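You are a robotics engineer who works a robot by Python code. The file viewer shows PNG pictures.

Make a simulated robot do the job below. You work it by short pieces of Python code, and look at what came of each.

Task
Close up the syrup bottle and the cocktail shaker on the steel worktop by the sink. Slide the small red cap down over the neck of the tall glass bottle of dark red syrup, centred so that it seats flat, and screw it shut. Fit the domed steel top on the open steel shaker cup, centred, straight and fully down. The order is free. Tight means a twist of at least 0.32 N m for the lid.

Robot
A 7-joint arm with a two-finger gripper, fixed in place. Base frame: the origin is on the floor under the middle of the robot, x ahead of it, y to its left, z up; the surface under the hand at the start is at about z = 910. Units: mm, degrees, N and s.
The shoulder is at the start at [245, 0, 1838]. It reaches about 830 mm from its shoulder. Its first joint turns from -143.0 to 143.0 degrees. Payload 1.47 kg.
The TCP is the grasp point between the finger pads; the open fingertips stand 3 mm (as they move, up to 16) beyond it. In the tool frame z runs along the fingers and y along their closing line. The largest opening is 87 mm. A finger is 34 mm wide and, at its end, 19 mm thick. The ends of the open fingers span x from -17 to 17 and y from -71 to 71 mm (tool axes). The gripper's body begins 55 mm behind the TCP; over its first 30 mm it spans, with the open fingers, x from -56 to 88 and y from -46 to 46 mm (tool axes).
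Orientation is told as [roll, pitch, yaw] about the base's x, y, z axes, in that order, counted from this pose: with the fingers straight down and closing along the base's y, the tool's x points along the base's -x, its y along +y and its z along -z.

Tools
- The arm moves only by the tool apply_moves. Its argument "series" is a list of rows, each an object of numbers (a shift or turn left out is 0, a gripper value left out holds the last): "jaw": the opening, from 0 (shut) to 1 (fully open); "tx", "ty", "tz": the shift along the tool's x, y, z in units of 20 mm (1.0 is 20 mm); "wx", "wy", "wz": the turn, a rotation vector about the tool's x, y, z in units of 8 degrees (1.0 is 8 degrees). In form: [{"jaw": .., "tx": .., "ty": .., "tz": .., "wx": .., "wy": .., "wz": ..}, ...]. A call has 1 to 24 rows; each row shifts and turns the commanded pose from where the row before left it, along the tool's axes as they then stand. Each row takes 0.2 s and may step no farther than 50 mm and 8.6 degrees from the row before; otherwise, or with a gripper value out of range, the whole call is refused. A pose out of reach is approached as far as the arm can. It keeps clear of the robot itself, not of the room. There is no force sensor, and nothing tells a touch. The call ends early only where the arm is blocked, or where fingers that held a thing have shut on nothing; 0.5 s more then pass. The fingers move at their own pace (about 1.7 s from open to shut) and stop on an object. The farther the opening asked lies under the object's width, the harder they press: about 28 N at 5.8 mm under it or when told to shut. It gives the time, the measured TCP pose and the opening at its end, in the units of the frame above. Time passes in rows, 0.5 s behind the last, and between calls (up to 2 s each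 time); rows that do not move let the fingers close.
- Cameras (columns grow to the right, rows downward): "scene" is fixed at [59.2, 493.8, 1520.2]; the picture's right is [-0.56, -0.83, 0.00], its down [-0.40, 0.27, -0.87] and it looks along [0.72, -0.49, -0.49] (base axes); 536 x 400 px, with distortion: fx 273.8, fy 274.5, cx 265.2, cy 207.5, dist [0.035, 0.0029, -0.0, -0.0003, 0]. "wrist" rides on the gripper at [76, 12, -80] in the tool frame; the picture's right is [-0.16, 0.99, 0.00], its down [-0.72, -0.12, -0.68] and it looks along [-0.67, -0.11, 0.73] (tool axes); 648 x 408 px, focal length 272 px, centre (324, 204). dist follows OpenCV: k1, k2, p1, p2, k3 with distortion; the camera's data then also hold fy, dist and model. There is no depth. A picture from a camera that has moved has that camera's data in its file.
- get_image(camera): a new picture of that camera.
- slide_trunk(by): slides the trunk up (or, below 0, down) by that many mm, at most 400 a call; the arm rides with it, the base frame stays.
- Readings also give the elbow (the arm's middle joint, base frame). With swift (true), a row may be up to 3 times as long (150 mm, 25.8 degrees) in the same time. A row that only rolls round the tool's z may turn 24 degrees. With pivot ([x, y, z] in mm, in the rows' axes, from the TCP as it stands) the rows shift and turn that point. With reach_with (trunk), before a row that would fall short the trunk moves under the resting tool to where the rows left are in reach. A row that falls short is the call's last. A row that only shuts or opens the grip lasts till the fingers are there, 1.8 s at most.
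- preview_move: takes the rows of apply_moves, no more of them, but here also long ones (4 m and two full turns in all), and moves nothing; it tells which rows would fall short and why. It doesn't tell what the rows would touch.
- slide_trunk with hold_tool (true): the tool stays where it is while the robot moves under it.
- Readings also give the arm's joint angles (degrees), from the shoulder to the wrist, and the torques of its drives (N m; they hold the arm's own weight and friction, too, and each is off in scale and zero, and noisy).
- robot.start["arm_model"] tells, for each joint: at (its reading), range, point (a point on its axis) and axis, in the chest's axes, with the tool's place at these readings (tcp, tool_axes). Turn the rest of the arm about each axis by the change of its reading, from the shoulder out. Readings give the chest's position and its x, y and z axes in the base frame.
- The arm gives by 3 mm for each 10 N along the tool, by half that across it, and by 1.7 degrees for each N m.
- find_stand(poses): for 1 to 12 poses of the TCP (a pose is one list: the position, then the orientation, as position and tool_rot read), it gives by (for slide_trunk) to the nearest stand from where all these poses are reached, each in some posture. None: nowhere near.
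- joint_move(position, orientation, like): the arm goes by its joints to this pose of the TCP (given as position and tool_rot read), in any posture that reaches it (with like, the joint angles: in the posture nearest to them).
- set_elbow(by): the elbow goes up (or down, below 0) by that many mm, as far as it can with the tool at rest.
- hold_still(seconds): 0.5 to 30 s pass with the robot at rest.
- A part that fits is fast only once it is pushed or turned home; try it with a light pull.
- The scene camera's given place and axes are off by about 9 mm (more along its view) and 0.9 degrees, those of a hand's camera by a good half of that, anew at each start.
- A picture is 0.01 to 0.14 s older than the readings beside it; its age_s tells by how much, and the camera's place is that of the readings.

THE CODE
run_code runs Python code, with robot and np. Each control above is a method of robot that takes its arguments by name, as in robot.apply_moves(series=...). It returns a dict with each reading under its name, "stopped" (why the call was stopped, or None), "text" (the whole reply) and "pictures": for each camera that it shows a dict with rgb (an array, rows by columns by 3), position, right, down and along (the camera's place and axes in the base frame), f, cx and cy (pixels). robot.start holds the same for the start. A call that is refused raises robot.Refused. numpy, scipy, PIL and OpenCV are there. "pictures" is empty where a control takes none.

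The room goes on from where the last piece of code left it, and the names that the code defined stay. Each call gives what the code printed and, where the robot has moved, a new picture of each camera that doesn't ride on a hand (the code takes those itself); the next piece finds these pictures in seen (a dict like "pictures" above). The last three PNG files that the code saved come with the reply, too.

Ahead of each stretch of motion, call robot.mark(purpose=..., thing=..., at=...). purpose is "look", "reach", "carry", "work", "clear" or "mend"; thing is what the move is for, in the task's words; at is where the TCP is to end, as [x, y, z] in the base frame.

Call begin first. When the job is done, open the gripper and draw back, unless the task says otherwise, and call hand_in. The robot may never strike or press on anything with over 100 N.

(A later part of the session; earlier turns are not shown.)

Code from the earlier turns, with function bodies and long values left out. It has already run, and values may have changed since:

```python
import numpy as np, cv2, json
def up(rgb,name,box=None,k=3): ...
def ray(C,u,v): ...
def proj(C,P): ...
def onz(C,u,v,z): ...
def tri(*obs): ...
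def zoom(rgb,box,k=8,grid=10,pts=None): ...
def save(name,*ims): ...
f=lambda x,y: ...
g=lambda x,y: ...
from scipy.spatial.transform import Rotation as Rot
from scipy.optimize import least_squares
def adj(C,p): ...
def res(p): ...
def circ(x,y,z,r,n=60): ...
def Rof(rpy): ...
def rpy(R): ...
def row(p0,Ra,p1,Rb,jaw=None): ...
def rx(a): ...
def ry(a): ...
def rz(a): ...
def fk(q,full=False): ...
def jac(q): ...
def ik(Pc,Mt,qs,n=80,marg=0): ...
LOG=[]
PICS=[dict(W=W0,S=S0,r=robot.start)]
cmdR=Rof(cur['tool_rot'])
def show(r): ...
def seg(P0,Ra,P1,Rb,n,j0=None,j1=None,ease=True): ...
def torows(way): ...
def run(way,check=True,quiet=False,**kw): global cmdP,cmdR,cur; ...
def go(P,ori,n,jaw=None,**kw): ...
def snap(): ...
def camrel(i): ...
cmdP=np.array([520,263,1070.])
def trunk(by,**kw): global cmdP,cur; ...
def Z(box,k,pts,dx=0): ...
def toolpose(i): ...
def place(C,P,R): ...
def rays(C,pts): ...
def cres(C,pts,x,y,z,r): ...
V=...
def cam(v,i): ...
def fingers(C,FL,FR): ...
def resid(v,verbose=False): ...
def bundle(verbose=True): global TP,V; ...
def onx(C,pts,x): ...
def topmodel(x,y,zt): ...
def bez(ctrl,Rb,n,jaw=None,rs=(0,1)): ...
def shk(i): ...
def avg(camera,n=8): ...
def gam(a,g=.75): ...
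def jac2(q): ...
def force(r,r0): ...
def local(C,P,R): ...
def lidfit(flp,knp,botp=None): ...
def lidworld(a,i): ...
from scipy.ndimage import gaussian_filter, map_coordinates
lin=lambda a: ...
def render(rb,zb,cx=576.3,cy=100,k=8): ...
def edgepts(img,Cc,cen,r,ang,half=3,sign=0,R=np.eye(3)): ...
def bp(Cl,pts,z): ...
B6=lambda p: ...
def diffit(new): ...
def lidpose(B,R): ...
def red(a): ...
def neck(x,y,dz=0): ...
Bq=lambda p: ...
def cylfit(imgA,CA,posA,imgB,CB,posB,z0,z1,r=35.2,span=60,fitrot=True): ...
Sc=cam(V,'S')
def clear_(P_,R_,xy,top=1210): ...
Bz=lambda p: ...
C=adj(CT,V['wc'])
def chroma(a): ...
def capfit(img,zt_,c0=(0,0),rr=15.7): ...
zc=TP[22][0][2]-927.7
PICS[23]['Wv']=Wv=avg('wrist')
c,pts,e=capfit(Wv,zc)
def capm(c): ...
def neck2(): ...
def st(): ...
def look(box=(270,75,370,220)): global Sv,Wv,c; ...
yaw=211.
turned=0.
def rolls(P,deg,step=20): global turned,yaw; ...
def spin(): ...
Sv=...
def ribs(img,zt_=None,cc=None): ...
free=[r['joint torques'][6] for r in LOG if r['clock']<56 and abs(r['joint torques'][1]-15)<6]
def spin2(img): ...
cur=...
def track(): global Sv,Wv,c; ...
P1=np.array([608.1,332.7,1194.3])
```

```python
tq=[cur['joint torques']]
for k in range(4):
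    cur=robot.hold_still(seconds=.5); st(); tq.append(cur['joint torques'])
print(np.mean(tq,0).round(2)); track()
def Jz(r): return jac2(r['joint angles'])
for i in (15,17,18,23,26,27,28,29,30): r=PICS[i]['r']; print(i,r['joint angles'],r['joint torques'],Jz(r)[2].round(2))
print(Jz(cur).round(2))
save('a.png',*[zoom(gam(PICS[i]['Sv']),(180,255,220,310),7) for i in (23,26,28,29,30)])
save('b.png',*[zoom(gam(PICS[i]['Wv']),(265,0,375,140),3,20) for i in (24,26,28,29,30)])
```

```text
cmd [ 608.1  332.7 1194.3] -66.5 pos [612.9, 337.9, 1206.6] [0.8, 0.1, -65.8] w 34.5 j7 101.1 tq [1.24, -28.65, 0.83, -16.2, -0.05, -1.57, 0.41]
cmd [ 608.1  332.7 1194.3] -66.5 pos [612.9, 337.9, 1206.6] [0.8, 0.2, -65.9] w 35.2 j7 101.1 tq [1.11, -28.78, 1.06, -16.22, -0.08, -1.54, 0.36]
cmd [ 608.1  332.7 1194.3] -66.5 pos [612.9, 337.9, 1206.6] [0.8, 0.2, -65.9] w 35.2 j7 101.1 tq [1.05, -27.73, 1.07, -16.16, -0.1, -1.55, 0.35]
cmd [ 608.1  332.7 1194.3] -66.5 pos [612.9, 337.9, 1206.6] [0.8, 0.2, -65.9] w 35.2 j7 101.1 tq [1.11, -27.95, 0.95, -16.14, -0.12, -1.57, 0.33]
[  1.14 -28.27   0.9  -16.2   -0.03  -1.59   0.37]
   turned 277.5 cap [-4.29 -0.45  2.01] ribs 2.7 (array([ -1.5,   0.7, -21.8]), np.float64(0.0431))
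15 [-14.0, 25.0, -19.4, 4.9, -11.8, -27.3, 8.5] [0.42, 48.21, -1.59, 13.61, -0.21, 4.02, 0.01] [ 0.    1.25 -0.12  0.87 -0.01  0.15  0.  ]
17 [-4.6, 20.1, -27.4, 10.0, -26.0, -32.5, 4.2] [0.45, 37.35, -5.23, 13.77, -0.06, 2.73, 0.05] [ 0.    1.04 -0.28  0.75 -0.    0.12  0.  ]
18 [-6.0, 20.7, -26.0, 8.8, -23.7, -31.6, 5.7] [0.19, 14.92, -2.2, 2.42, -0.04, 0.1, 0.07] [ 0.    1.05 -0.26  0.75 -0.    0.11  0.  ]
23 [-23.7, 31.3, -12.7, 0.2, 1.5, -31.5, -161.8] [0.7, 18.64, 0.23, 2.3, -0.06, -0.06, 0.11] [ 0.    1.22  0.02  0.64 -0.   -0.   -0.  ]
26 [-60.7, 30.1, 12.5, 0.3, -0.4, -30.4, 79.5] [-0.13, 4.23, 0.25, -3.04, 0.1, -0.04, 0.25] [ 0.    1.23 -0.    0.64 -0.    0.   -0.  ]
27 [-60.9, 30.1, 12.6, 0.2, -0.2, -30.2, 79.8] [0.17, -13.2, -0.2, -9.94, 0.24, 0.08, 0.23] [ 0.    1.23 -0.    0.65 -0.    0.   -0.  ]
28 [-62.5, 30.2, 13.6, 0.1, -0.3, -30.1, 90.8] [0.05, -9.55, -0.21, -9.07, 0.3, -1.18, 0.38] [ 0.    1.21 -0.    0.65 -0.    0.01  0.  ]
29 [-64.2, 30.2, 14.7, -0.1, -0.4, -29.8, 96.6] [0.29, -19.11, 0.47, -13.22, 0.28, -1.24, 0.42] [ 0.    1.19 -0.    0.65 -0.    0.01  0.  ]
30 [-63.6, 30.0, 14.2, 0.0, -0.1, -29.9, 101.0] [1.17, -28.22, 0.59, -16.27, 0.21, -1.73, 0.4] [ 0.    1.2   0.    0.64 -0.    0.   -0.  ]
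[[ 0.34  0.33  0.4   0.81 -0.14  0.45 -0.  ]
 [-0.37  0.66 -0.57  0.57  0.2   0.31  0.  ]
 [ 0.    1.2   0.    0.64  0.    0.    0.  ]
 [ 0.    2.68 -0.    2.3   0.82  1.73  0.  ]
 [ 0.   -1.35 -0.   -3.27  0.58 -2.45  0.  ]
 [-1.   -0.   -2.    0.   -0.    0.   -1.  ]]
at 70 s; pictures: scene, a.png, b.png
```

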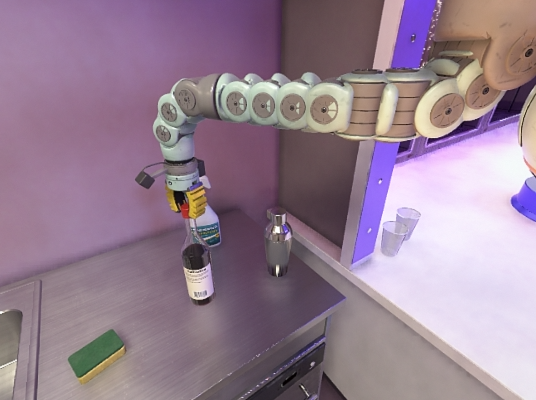

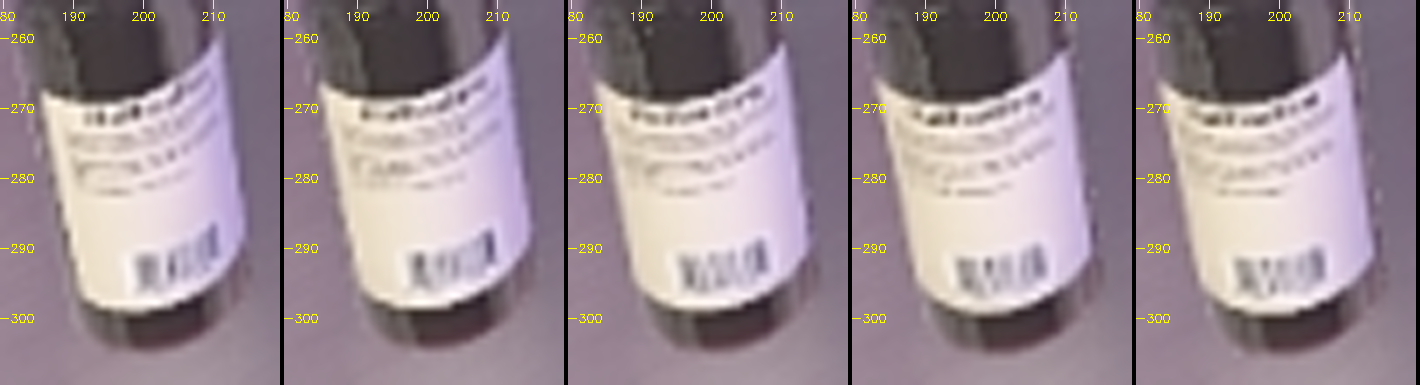

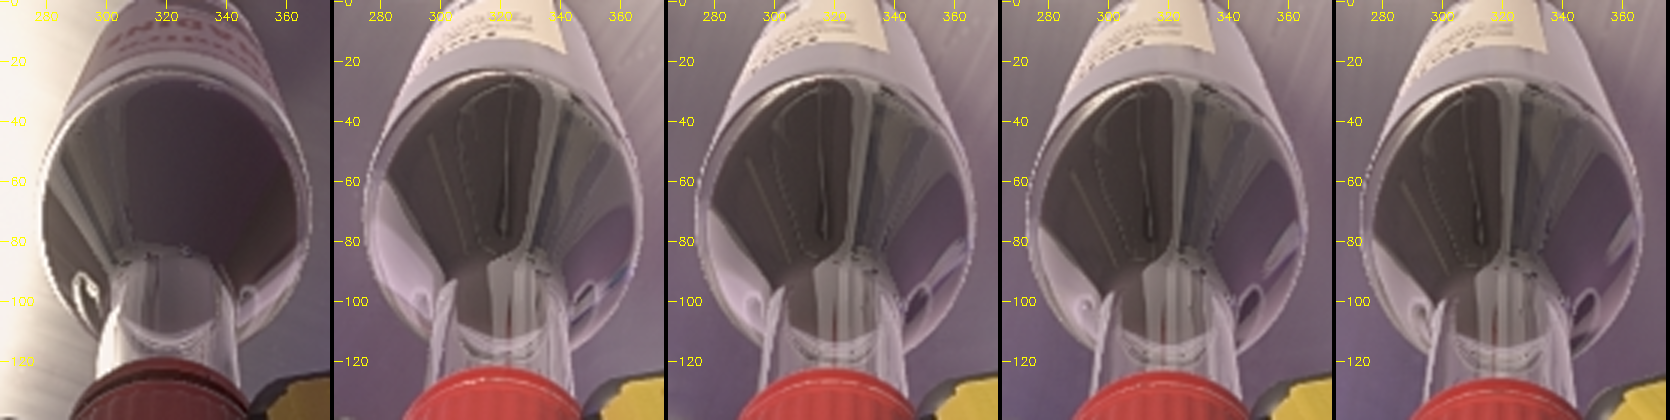

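```python
save('a.png',np.vstack([zoom(gam(PICS[i]['Wv'],1),(280,0,365,32),7,10) for i in (26,27,28)]),np.vstack([zoom(gam(im,1),(280,0,365,32),7,10) for im in (PICS[29]['Wv'],PICS[30]['Wv'],Wv)]))
def unwrap(img,ztool):
    # find the body's axis in the tool frame from the label's upper edge, then unroll the label
    I=img.mean(2); cen=np.array([0,0,ztool]); 
    for h in (5,3):
        p1,s1=edgepts(I,C,cen,35.2,np.arange(-35,60,3),h,1)
        p2,s2=edgepts(I,C,cen+[0,0,-42],35.4,np.r_[np.arange(-110,-65,4),np.arange(85,135,4)],h,0)
        s=least_squares(lambda a:np.r_[cres(C,p1,a[0],a[1],ztool,35.2),cres(C,p2,a[0]*.75,a[1]*.75,ztool-42,a[2])],[0,0,35],loss='soft_l1',f_scale=.3); cen[:2]=s.x[:2]
    tt,zz=np.meshgrid(np.radians(np.arange(-35,55,.2)),np.arange(0,70,.5)); k=(ztool+zz)/ztool
    uv=proj(C,np.c_[(cen[0]*k+35.2*np.cos(tt)).ravel(),(cen[1]*k+35.2*np.sin(tt)).ravel(),(ztool+zz).ravel()])
    return np.dstack([map_coordinates(img[...,j],[uv[:,1],uv[:,0]],order=3).reshape(tt.shape) for j in range(3)]),s.x
oo,d=ray(Sc,195,268.8); 
from scipy.optimize import brentq
t_=brentq(lambda t:np.linalg.norm((oo+t*d)[:2]-V['b2'])-35.2,600,np.dot(V['b2']-oo[:2],d[:2])/np.dot(d[:2],d[:2])); zl=(oo+t_*d)[2]; print('label top',zl)
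U_=[]
for i in (26,27,28,29,30):
    im,a=unwrap(PICS[i]['Wv'],TP[i][0][2]-zl); U_.append(im); pr=im[75:115,:,:2].mean((0,2)); g_=np.gradient(gaussian_filter(pr,5)); j=260+g_[260:420].argmin()
    c_,_,_=capfit(PICS[i]['Wv'],zc,c0=(-2,0)); print(i,a.round(2),'label edge at',-35+.2*j)
save('b.png',cv2.resize(np.vstack(U_).clip(0,255).astype(np.uint8),None,fx=2,fy=1.5))
```

```text
label top 1044.766777394127
26 [ 1.29 -0.39 34.27] label edge at 35.400000000000006
27 [ 1.07 -1.65 34.33] label edge at 35.400000000000006
28 [ 0.55 -1.2  34.44] label edge at 31.200000000000003
29 [ 0.68 -2.09 34.49] label edge at 29.200000000000003
30 [ 0.32 -1.69 34.25] label edge at 27.400000000000006
at 70 s; pictures: a.png, b.png
```

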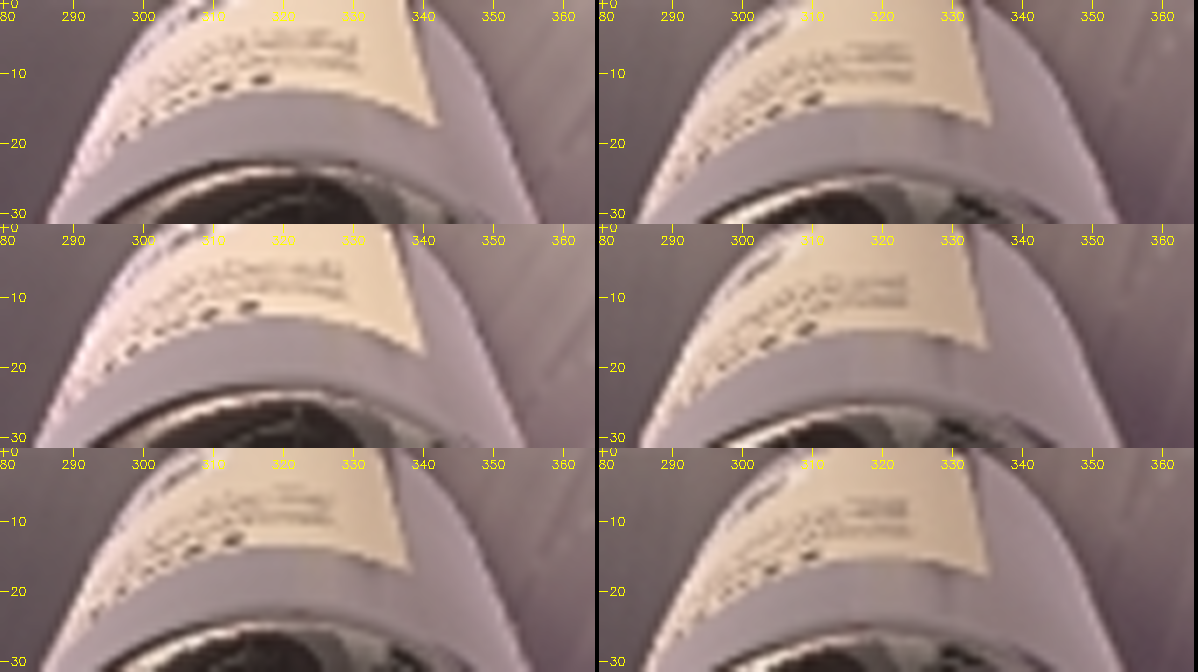

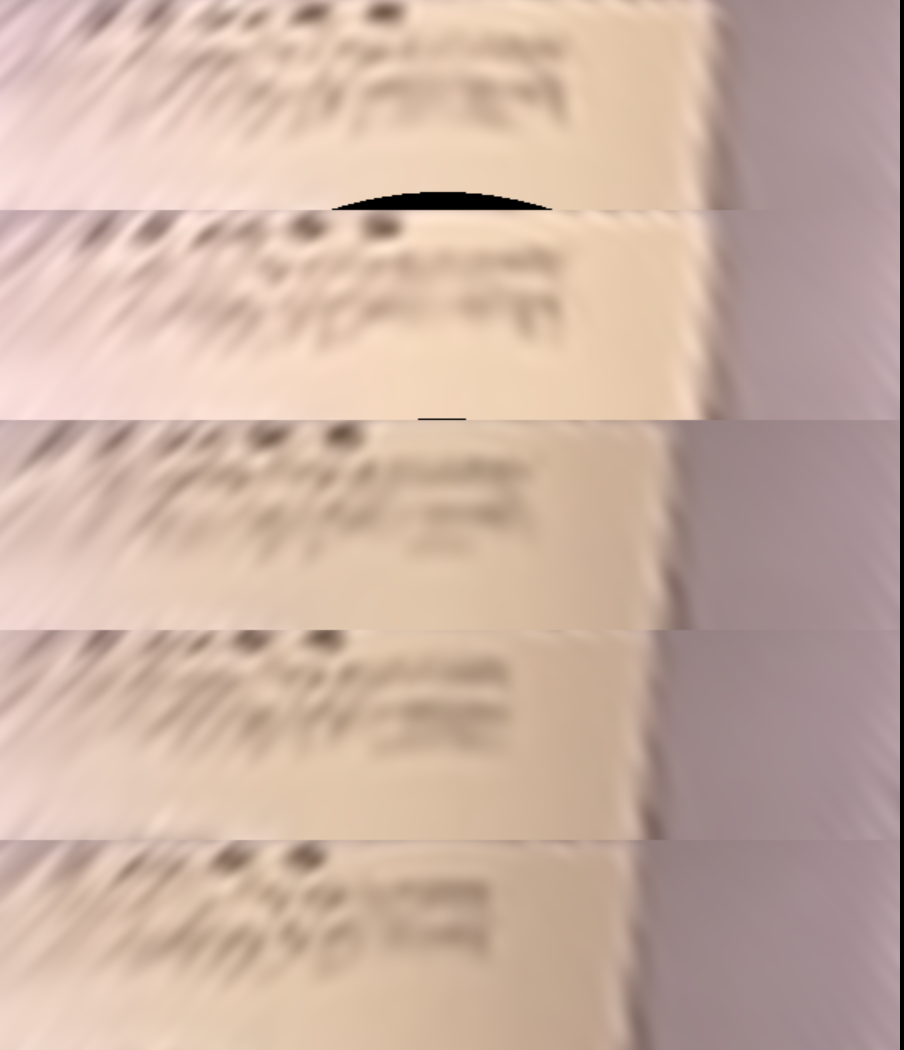

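```python
U_=[]
for i in (26,27,28,29,30):
    img=PICS[i]['Wv']; ch=chroma(img); cen=np.array([-.3,0,{26:2,27:1.5,28:1.5,29:.6,30:-1.8}[i]])
    for h in (4,3):
        p1,_=edgepts(ch,C,cen,15.7,np.arange(130,240,4),h,-1); p2,_=edgepts(ch,C,cen+[0,0,22],15.94,np.arange(-45,60,4),h,-1)
        s=least_squares(lambda a:np.r_[cres(C,p1,*a,15.7),cres(C,p2,a[0],a[1],a[2]+22,15.94)],cen,loss='soft_l1',f_scale=.3); cen=s.x
    tt,zz=np.meshgrid(np.radians(np.arange(-35,55,.2)),np.arange(0,23,.25))
    uv=proj(C,np.c_[(cen[0]+15.96*np.cos(tt)).ravel(),(cen[1]+15.96*np.sin(tt)).ravel(),(cen[2]+zz).ravel()])
    im=np.dstack([map_coordinates(img[...,j],[uv[:,1],uv[:,0]],order=3).reshape(tt.shape) for j in range(3)]); U_.append(im)
    pr=im[20:56].mean((0,2)); pr=(pr-gaussian_filter(pr,30))*np.hanning(len(pr))
    print(i,cen.round(2),'rib pos',round(-np.degrees(np.angle((pr*np.exp(-32j*tt[0])).sum()))/32%11.25,2))
save('b.png',cv2.resize(np.vstack(U_).clip(0,255).astype(np.uint8),None,fx=2,fy=2))
```

```text
26 [-0.4   0.13  1.9 ] rib pos 5.67
27 [-0.44  0.22  1.42] rib pos 5.87
28 [-0.44  0.23  1.43] rib pos 5.78
29 [-0.45  0.21  0.63] rib pos 5.9
30 [-0.41  0.22 -1.68] rib pos 5.46
at 70 s; pictures: b.png
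```

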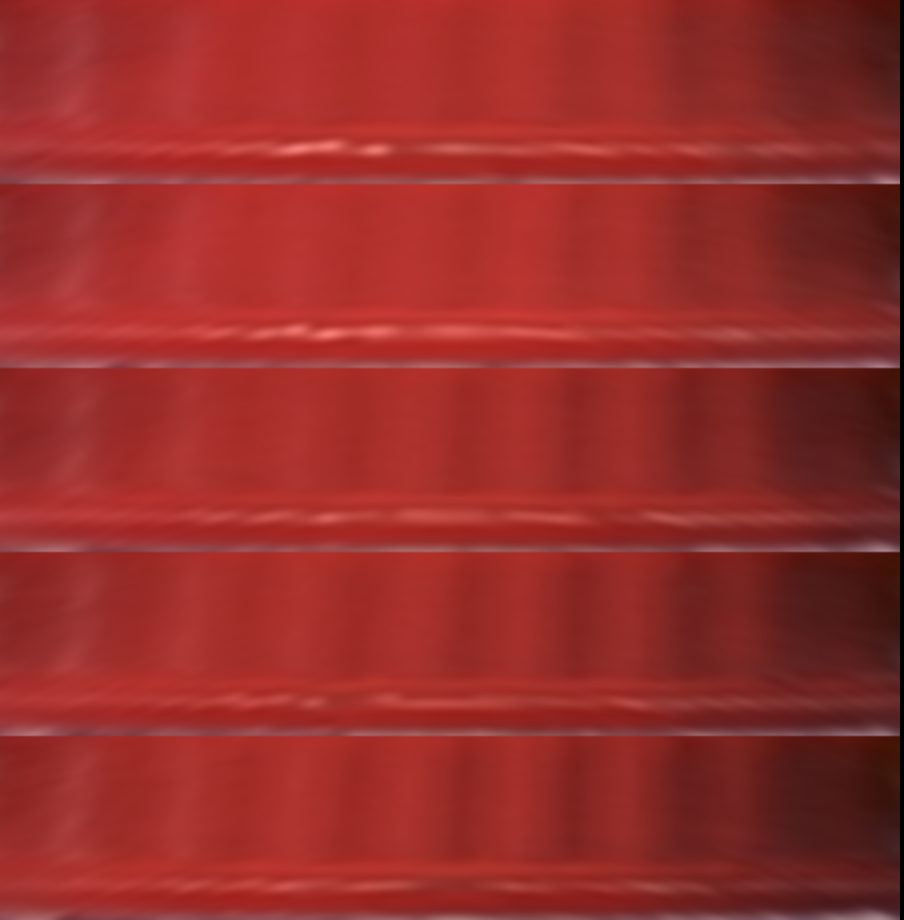

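```python
P1=cmdP+[.35,.25,0]; run([(P1,cmdR,None)]+rolls(P1,4,2),quiet=True); st(); track()
look()
def rel(i):
    img=PICS[i]['Wv']; im,a=unwrap(img,TP[i][0][2]-zl); pr=im[75:115,:,:2].mean((0,2)); g_=np.gradient(gaussian_filter(pr,5)); j=230+g_[230:420].argmin()
    ch=chroma(img); cen=np.array([-.4,.2,TP[i][0][2]-1208.9])
    for h in (4,3):
        p1,_=edgepts(ch,C,cen,15.7,np.arange(130,240,4),h,-1); p2,_=edgepts(ch,C,cen+[0,0,22],15.94,np.arange(-45,60,4),h,-1)
        s=least_squares(lambda a:np.r_[cres(C,p1,*a,15.7),cres(C,p2,a[0],a[1],a[2]+22,15.94)],cen,loss='soft_l1',f_scale=.3); cen=s.x
    tt,zz=np.meshgrid(np.radians(np.arange(-35,55,.2)),np.arange(5,14,.25))
    uv=proj(C,np.c_[(cen[0]+15.96*np.cos(tt)).ravel(),(cen[1]+15.96*np.sin(tt)).ravel(),(cen[2]+zz).ravel()])
    pr=map_coordinates(img.mean(2),[uv[:,1],uv[:,0]],order=3).reshape(tt.shape).mean(0); pr=(pr-gaussian_filter(pr,30))*np.hanning(len(pr))
    print(i,a.round(2),'label',-35+.2*j,cen.round(2),'rib pos',round(-np.degrees(np.angle((pr*np.exp(-32j*tt[0])).sum()))/32%11.25,2))
rel(30);rel(31)
```

```text
cmd [ 608.4  333.  1194.3] -70.5 pos [612.9, 337.8, 1206.6] [1.0, 0.2, -70.0] w 34.4 j7 104.9 tq [0.55, -27.89, 0.94, -16.86, 0.0, -1.97, 0.43]
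   turned 281.5 cap [-4.26 -0.37  2.01] ribs 3.0 (array([ -1.5,   0.6, -24.8]), np.float64(0.0524))
pic 31
[ 612.8  337.1 1206.9] [  1.1   0.2 -70. ]
cap [-4.26 -0.38  2.01] 0.07
30 [ 0.32 -1.69 34.25] label 27.400000000000006 [-0.42  0.22 -1.69] rib pos 5.45
31 [-0.01 -2.04 34.32] label 27.200000000000003 [-0.5   0.25 -1.66] rib pos 5.35
at 71 s; pictures: scene, a.png
```

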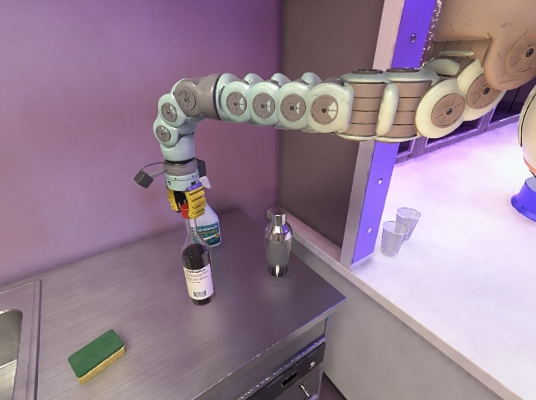

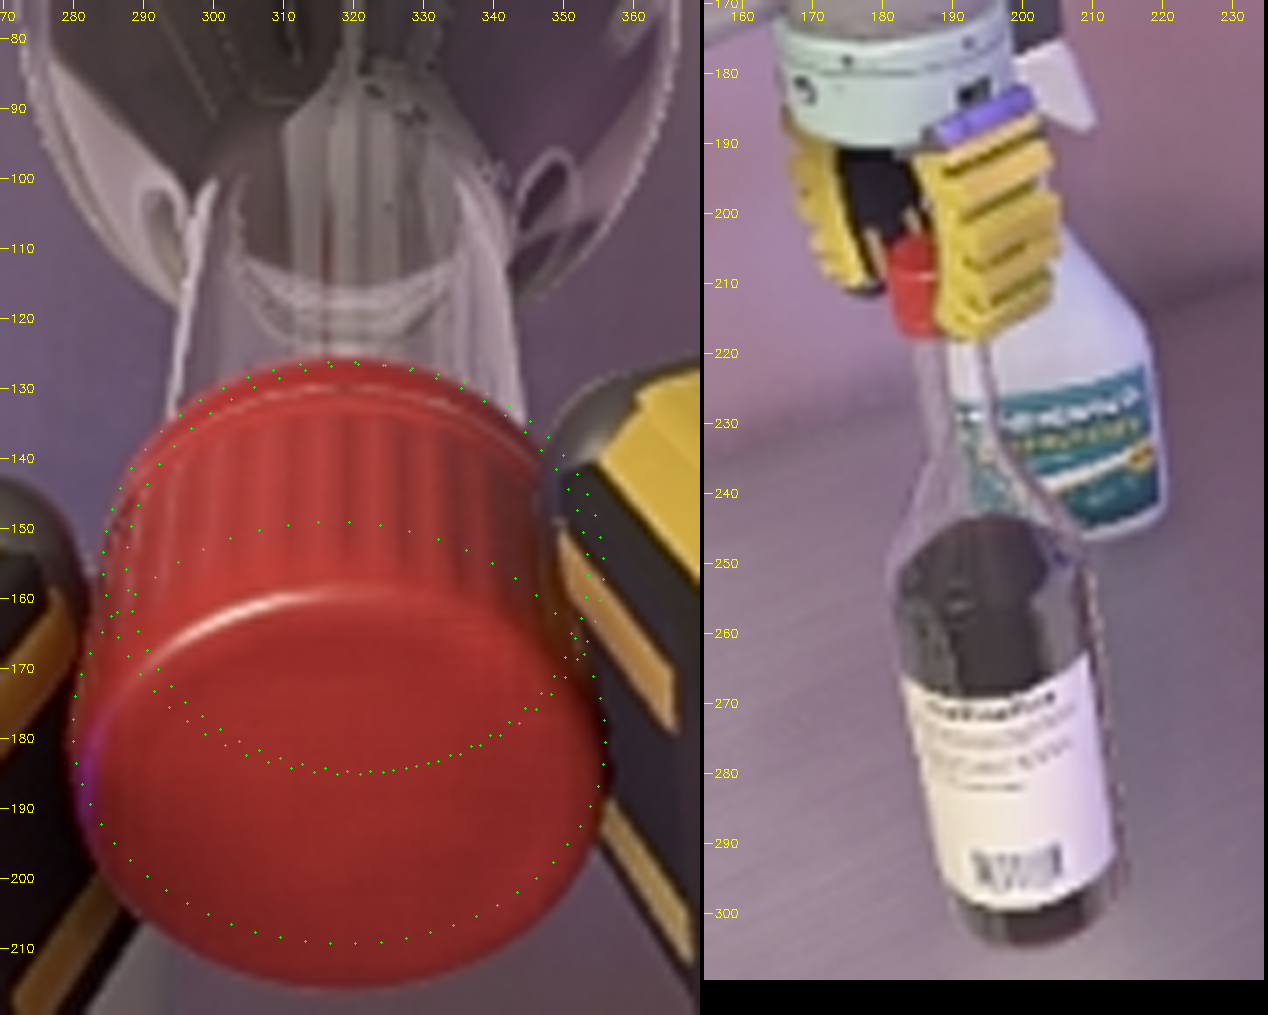

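```python
ims=[]
for i in (14,21,19):
    yy,zz=np.meshgrid(np.arange(-45,45,1/6),np.arange(-60,22,1/6)); uv=proj(C,np.c_[np.full(yy.size,14.5),yy.ravel(),zz.ravel()])
    img=PICS[i].get('Wv',PICS[i]['W']['rgb']).astype(float)
    im=gam(np.dstack([map_coordinates(img[...,j],[uv[:,1],uv[:,0]],order=1).reshape(yy.shape) for j in range(3)]),.55).copy()
    for y_ in(-16,16): cv2.line(im,((y_+45)*6,0),((y_+45)*6,im.shape[0]),(0,255,0),1)
    for z_ in range(-50,21,10): cv2.putText(im,str(z_),(255,(z_+60)*6+4),0,.4,(255,255,0),1); cv2.line(im,(160,(z_+60)*6),(190,(z_+60)*6),(255,255,0),1); cv2.line(im,(350,(z_+60)*6),(380,(z_+60)*6),(255,255,0),1)
    ims.append(im); print(i,PICS[i]['r']['width'])
save('a.png',*ims)
bx,by=V['b2']
save('b.png',zoom(gam(PICS[19]['Sv']),(170,195,220,265),12,pts=proj(Sc,np.vstack([circ(bx,by,1140,13.5),circ(bx,by,1120,22)]))),zoom(gam(PICS[26]['Sv']),(155,170,215,225),16))
```

```text
14 19.4
21 45.0
19 53.7
at 71 s; pictures: a.png, b.png
```

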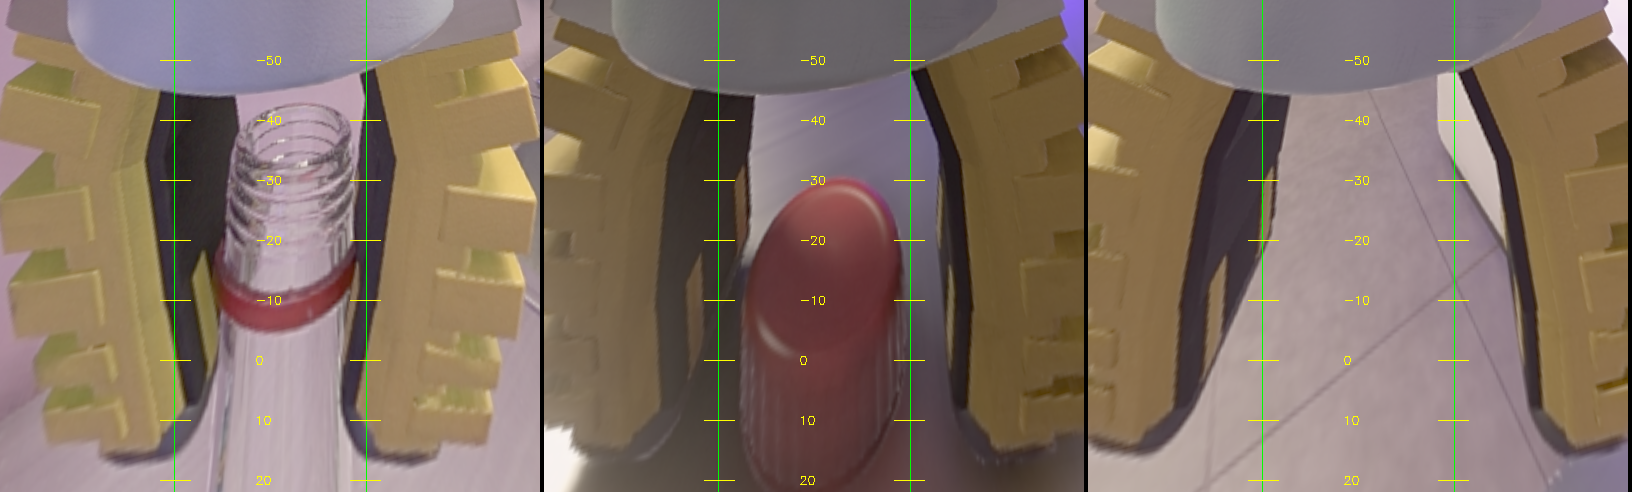

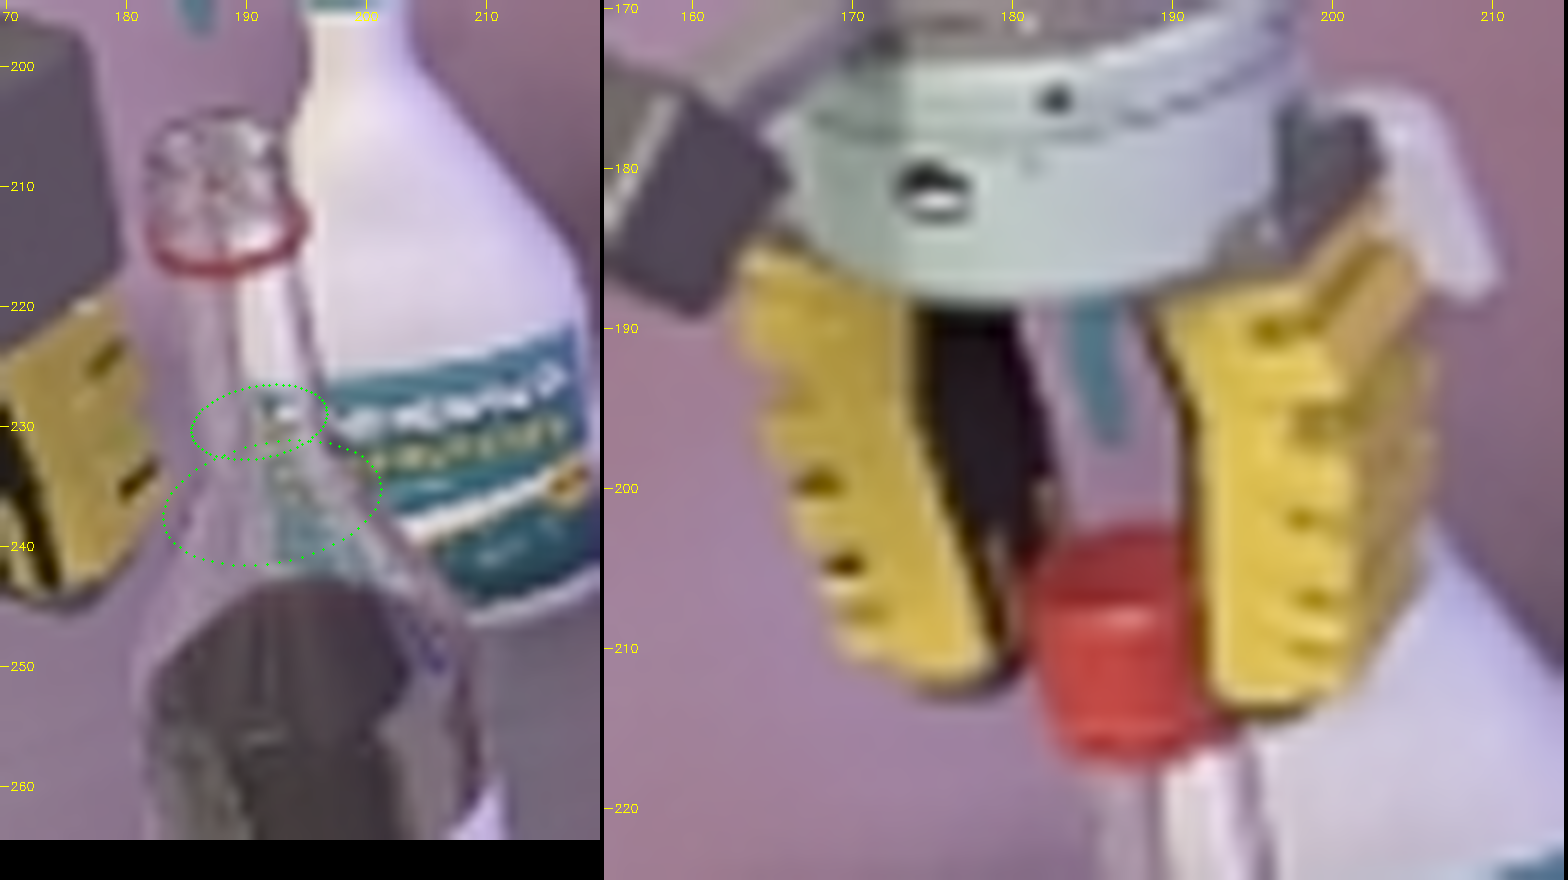

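```python
robot.mark(purpose='reach',thing='small red cap',at=[613,337,1161])
way=seg(cmdP,cmdR,[613.2,336.8,1209.5],cmdR,4); way.append((way[-1][0],cmdR,.48))
run(way,quiet=True); st()
look(); rel(32)
def capaxis(i):
    ch=chroma(PICS[i]['Wv']); cen=np.array([-.4,.2,TP[i][0][2]-1208.5])
    for h in (6,4,3):
        p1,_=edgepts(ch,C,cen,15.7,np.arange(100,270,4),h,-1); p2,_=edgepts(ch,C,cen+[0,0,22],15.94,np.arange(-55,70,4),h,-1)
        s=least_squares(lambda a:np.r_[cres(C,p1,*a,15.7),cres(C,p2,a[0],a[1],a[2]+22,15.94)],cen,loss='soft_l1',f_scale=.3); cen=s.x
    return cen,TP[i][0]+TP[i][1]@cen
cen,K0=capaxis(32); print(cen,K0,spin2(Sv))
if np.hypot(*cen[:2])<2.5:
    trunk(-42); snap(); TP.append(toolpose(33)); PICS[33]['Wv']=Wv=avg('wrist',4);PICS[33]['Sv']=Sv=avg('scene',4); print(TP[33][0],rpy(TP[33][1]))
    save('b.png',zoom(gam(Wv,.8),(220,0,420,270),4,20,pts=proj(cam(V,33),circ(K0[0],K0[1],K0[2]-22,15.94))),zoom(gam(Sv),(155,170,235,310),7))
```

```text
cmd [ 613.2  336.8 1209.5] -70.5 pos [612.3, 335.9, 1207.9] [0.0, -0.2, -70.7] w 43.1 j7 107.3 tq [0.7, 20.23, -0.05, 2.4, 0.09, 0.03, 0.1]
pic 32
[ 613.1  336.7 1208. ] [  0.   -0.2 -70.7]
cap [-1.7   0.24  2.01] 0.1
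32 [ 1.56  1.14 34.19] label 26.800000000000004 [0.25 0.62 0.05] rib pos 4.91
[0.06832393 0.56031777 0.35791301] [ 613.61020872  336.90078869 1207.67783033] (array([ -1.4,   0.7, -25.2]), np.float64(0.0651))
{'stopped': None, 'clock': 73.9, 'position': [613.4, 336.4, 1167.3], 'tool_rot': [0.0, -0.1, -70.7], 'width': 43.1, 'joint angles': [-59.3, 30.2, 11.4, 0.4, -0.4, -30.7, 107.1], 'joint torques': [0.62, 19.13, 0.14, 2.64, 0.08, 0.0, 0.07]} trunk -283.2
pic 33
[ 613.85900622  336.44132618 1168.25836241] [  0.02947001  -0.13571756 -70.68216279]
at 74 s; pictures: scene, a.png, b.png
```

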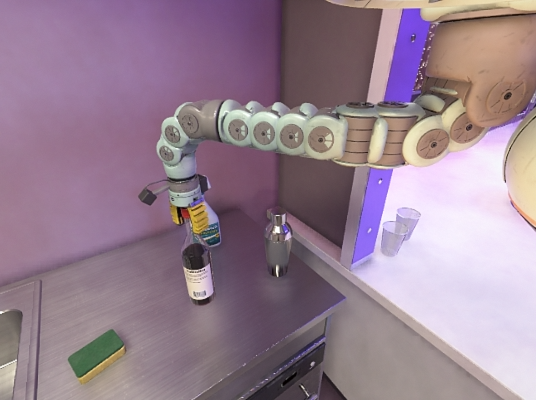

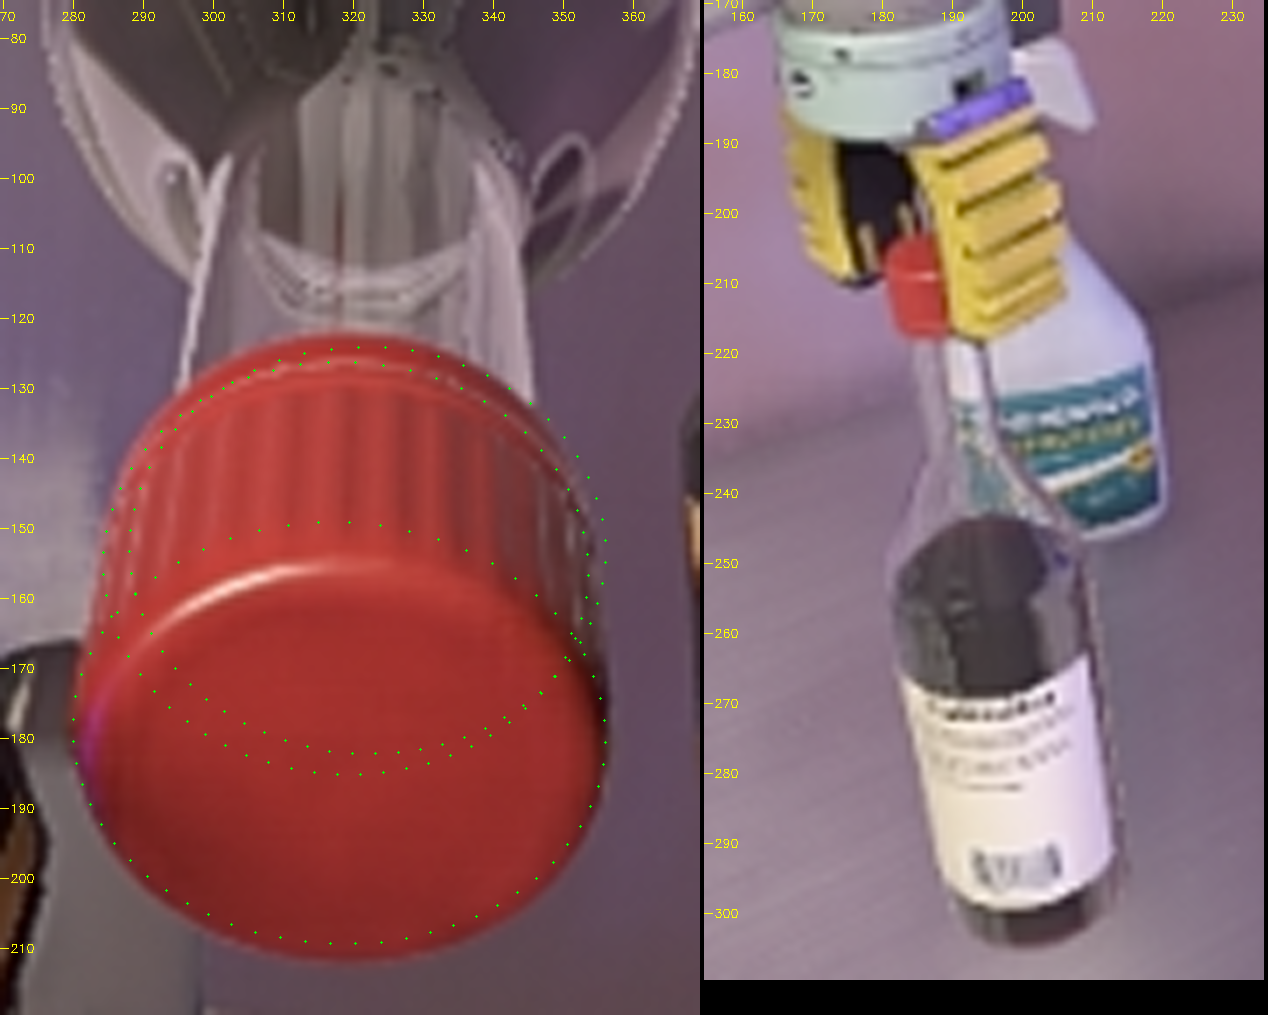

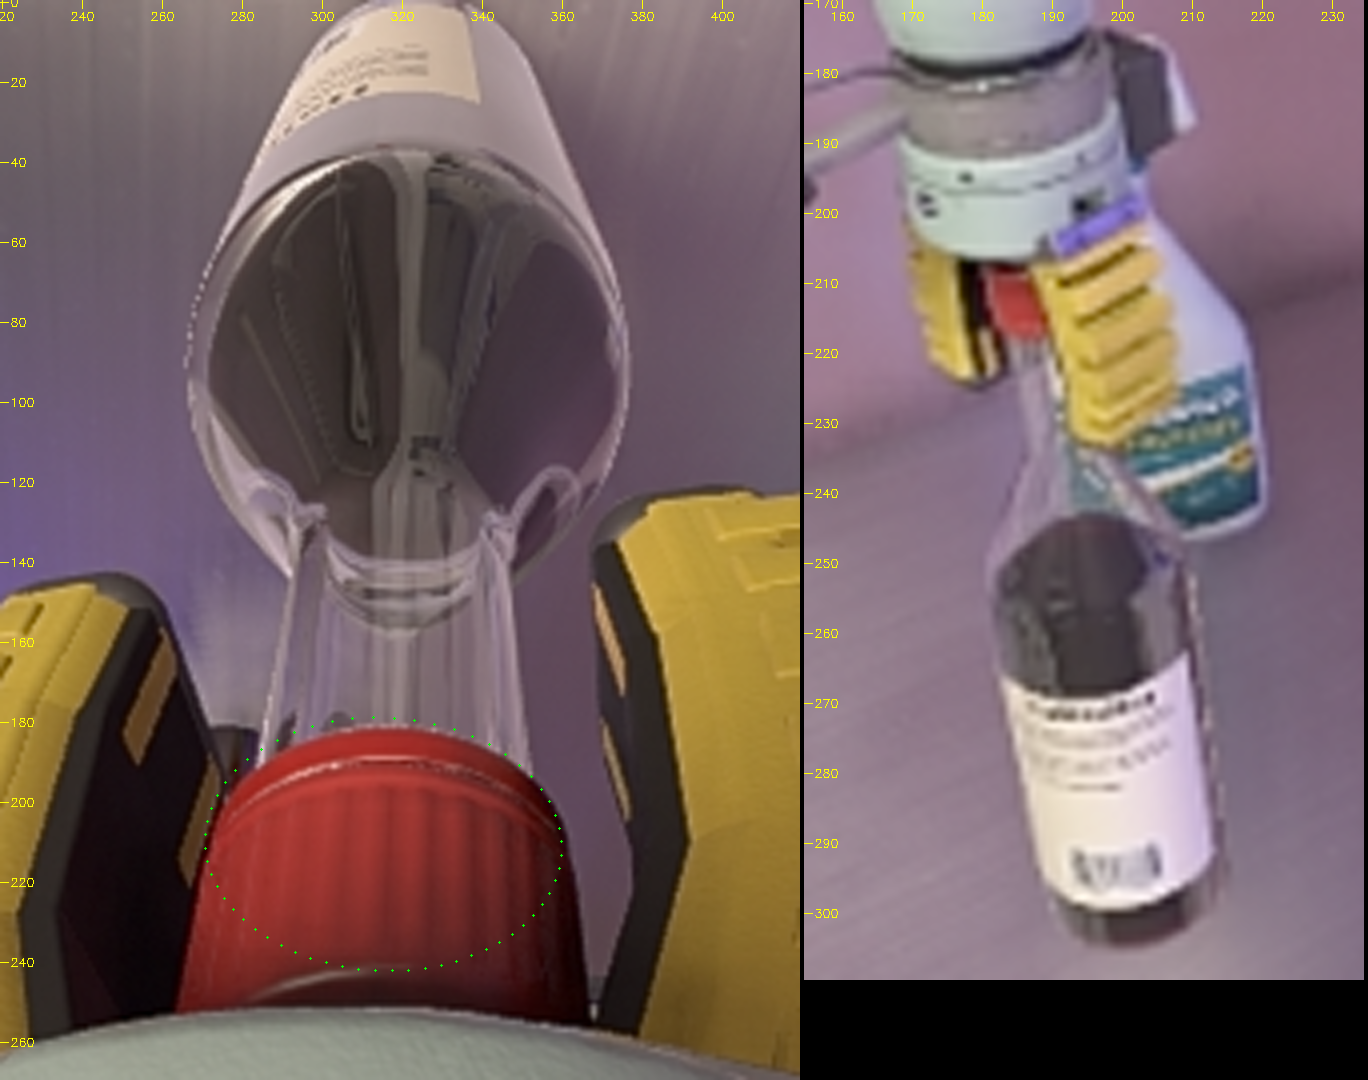

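```python
robot.mark(purpose='work',thing='small red cap',at=[613,337,1159])
Pf=cmdP.copy()
def ringc(i):
    ch=chroma(PICS[i]['Wv']); cen=np.array([0,.2,TP[i][0][2]-1186.5])
    for h in (7,4,3):
        p2,_=edgepts(ch,C,cen,15.94,np.arange(-50,70,3),h,-1)
        s=least_squares(lambda a:cres(C,p2,a[0],a[1],cen[2],15.94),cen[:2],loss='soft_l1',f_scale=.3); cen[:2]=s.x
    return cen
def deep():
    global Wv,Sv
    snap(); i=len(PICS)-1; TP.append(toolpose(i)); PICS[i]['Wv']=Wv=avg('wrist',4);PICS[i]['Sv']=Sv=avg('scene',4); deepinfo(i)
    save('b.png',zoom(gam(Wv,.8),(220,0,420,270),4,20),zoom(gam(Sv),(155,170,235,310),7))
def deepinfo(i):
    img=PICS[i]['Wv']; cen=ringc(i); im,a=unwrap(img,TP[i][0][2]-zl); pr=im[75:115,:,:2].mean((0,2)); g_=np.gradient(gaussian_filter(pr,5)); j=200+g_[200:420].argmin()
    tt,zz=np.meshgrid(np.radians(np.arange(-35,55,.2)),np.arange(-15,-7,.25))
    uv=proj(C,np.c_[(cen[0]+15.96*np.cos(tt)).ravel(),(cen[1]+15.96*np.sin(tt)).ravel(),(cen[2]+zz).ravel()])
    pr=map_coordinates(img.mean(2),[uv[:,1],uv[:,0]],order=3).reshape(tt.shape).mean(0); pr=(pr-gaussian_filter(pr,30))*np.hanning(len(pr))
    print(i,'K',(TP[i][0]+TP[i][1]@[0,0,-48]).round(1),'up',np.degrees(-TP[i][1][:2,2]).round(1),'ring',cen.round(1),'body',a.round(1),'label',round(-35+.2*j,1),'rib',round(-np.degrees(np.angle((pr*np.exp(-32j*tt[0])).sum()))/32%11.25,2),spin2(PICS[i]['Sv']))
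deepinfo(33)
run(seg(cmdP,cmdR,Pf+[0,0,-7],cmdR,2,ease=False)+seg(Pf+[0,0,-7],cmdR,Pf+[-1.3,-.8,-12],cmdR,3,ease=False),quiet=True); st(); deep()
```

```text
33 K [ 613.8  336.5 1216.3] up [-0.1  0.1] ring [ -0.2   0.5 -18.2] body [ 1.2  0.9 34.2] label 27.2 rib 5.13 (array([ -1.4,   0.7, -25.3]), np.float64(0.0522))
cmd [ 611.9  336.  1155.5] -70.5 pos [614.1, 337.3, 1159.3] [0.3, 0.0, -70.6] w 43.8 j7 107.1 tq [0.09, 5.42, -0.51, -3.72, 0.22, -1.16, 0.08]
pic 34
34 K [ 613.9  337.  1206.8] up [-0.3 -0.2] ring [ -0.1   0.1 -27.7] body [ 0.8 -0.1 34.3] label 27.8 rib 4.86 (array([ -1.5,   0.5, -25.4]), np.float64(0.0601))
at 75 s; pictures: scene, b.png
```

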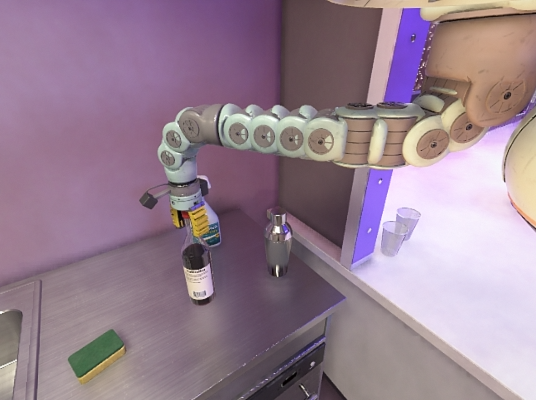

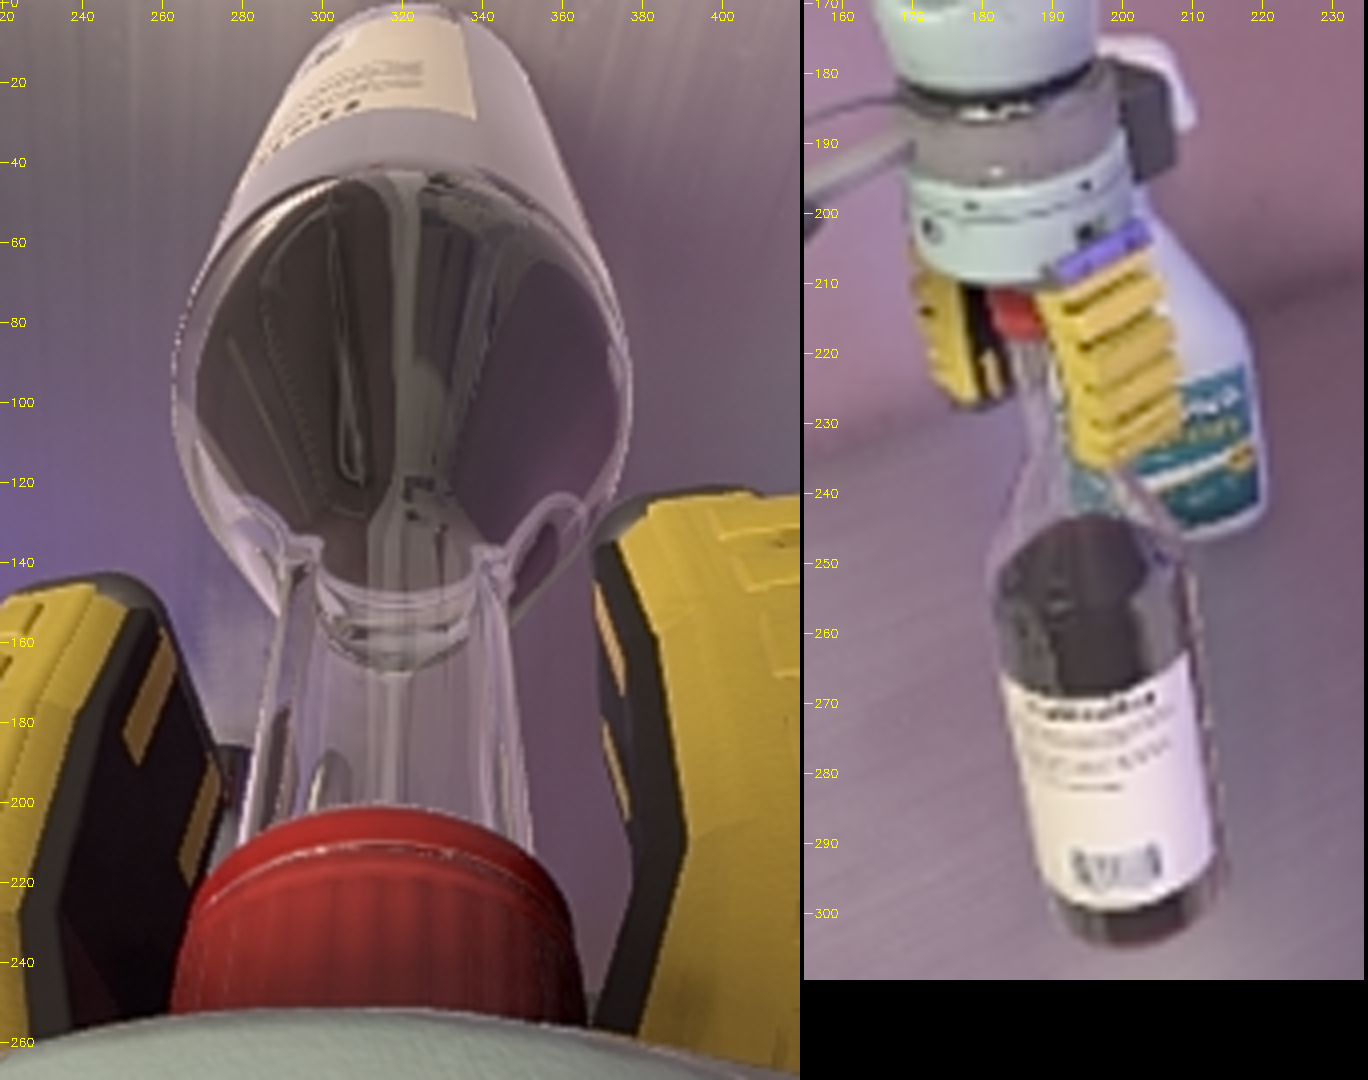

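```python
XY=np.array([613.6,336.9])
def pose_d(d,yw=None):
    yw=yaw if yw is None else yw
    return np.r_[XY-d*np.array([.41,.35]),1158.8-d],Rot.from_rotvec(np.radians([-.04*d,.075*d,0])).as_matrix()@Rof([0,0,yw])
run([(*pose_d(d),None) for d in (5.5,7.5,9.5,12)],quiet=True); st(); deep()
```

```text
cmd [ 608.7  332.7 1146.8] -70.5 pos [612.7, 336.3, 1157.5] [-0.1, 0.0, -70.8] w 43.8 j7 106.9 tq [-0.18, -20.32, 0.11, -14.04, 0.0, -2.62, 0.01]
pic 35
35 K [ 612.9  336.9 1205.4] up [ 0. -0.] ring [  0.4   0.3 -29.1] body [ 0.9  1.1 34.3] label 27.2 rib 4.65 (array([ -1.5,   0.4, -25.6]), np.float64(0.0582))
at 76 s; pictures: scene, b.png
```

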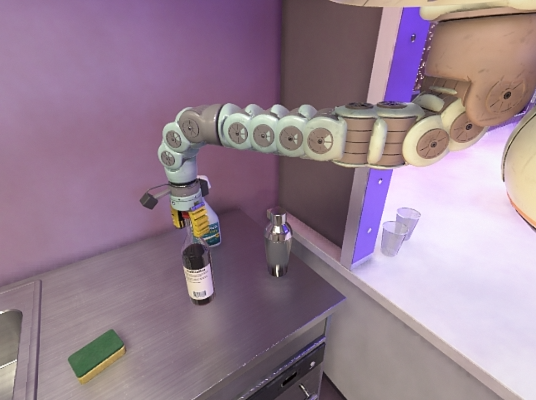

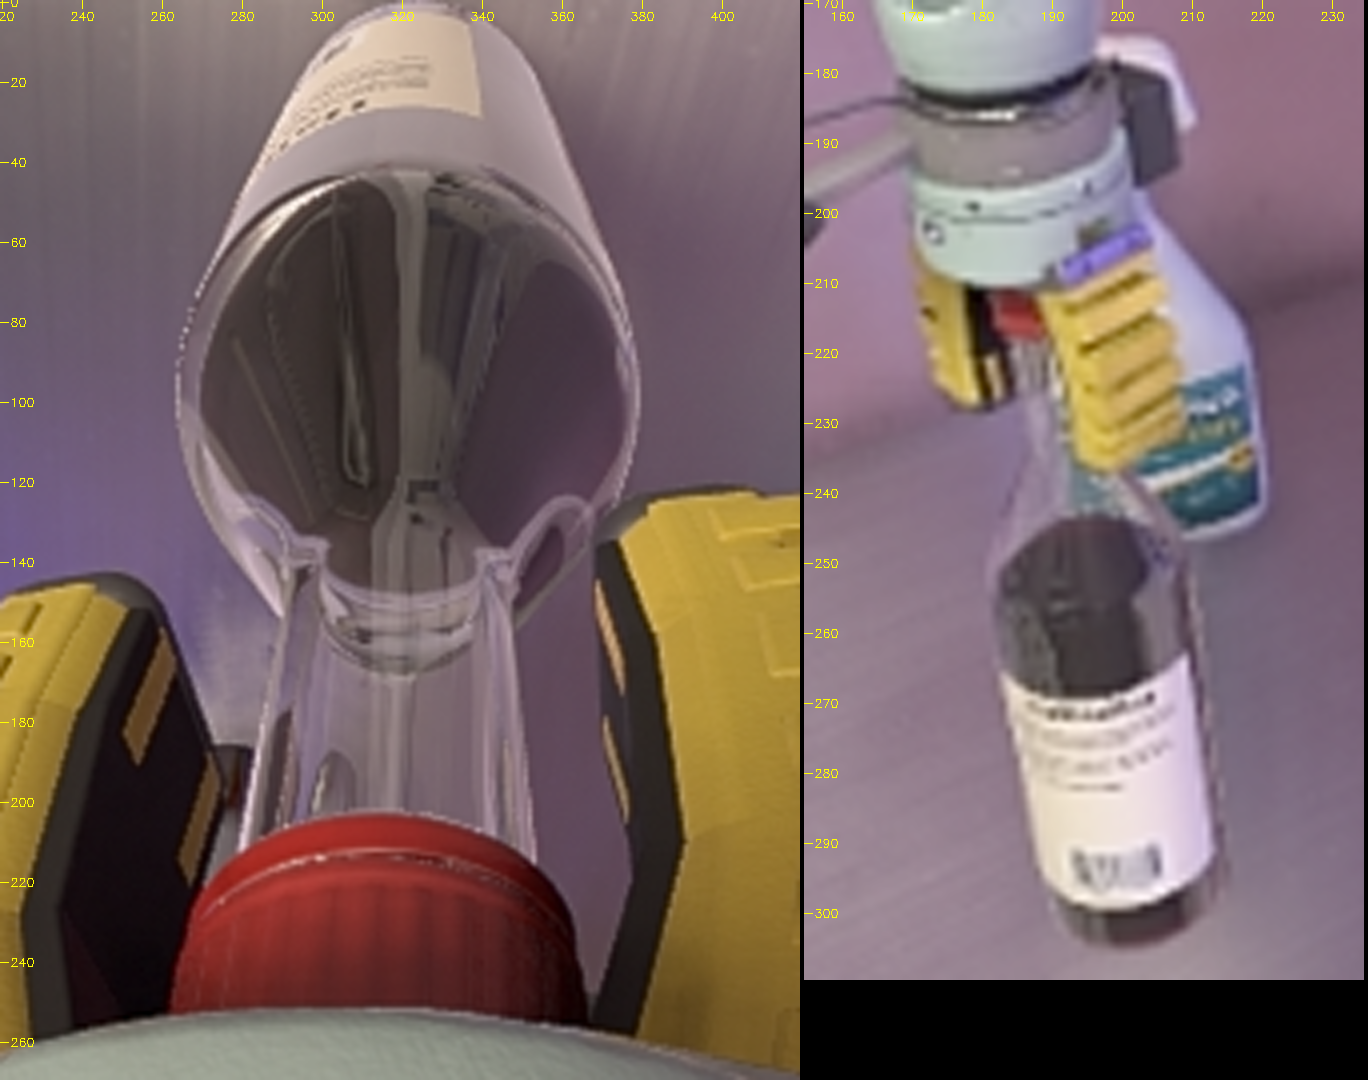

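```python
def pose_d(d,yw=None):
    yw=yaw if yw is None else yw
    return np.r_[XY-d*np.array([.41,.35]),1157.5-d],Rot.from_rotvec(np.radians([-.04*d,.075*d,0])).as_matrix()@Rof([0,0,yw])
XY=np.array([614.0,337.1])
run([(*pose_d(d),None) for d in (12,14,16,18.5)],quiet=True); st(); deep()
```

```text
cmd [ 606.4  330.6 1139. ] -70.5 pos [615.1, 337.3, 1157.5] [-0.5, 0.5, -70.8] w 43.8 j7 107.1 tq [-0.16, -46.28, -0.55, -23.56, 0.13, -3.37, 0.03]
pic 36
36 K [ 615.   336.7 1205. ] up [ 0.5 -0.3] ring [  0.3   0.3 -29.5] body [ 0.1  1.6 34.3] label 26.6 rib 4.5 (array([ -1.4,   0.6, -25.3]), np.float64(0.0593))
at 78 s; pictures: scene, b.png
```

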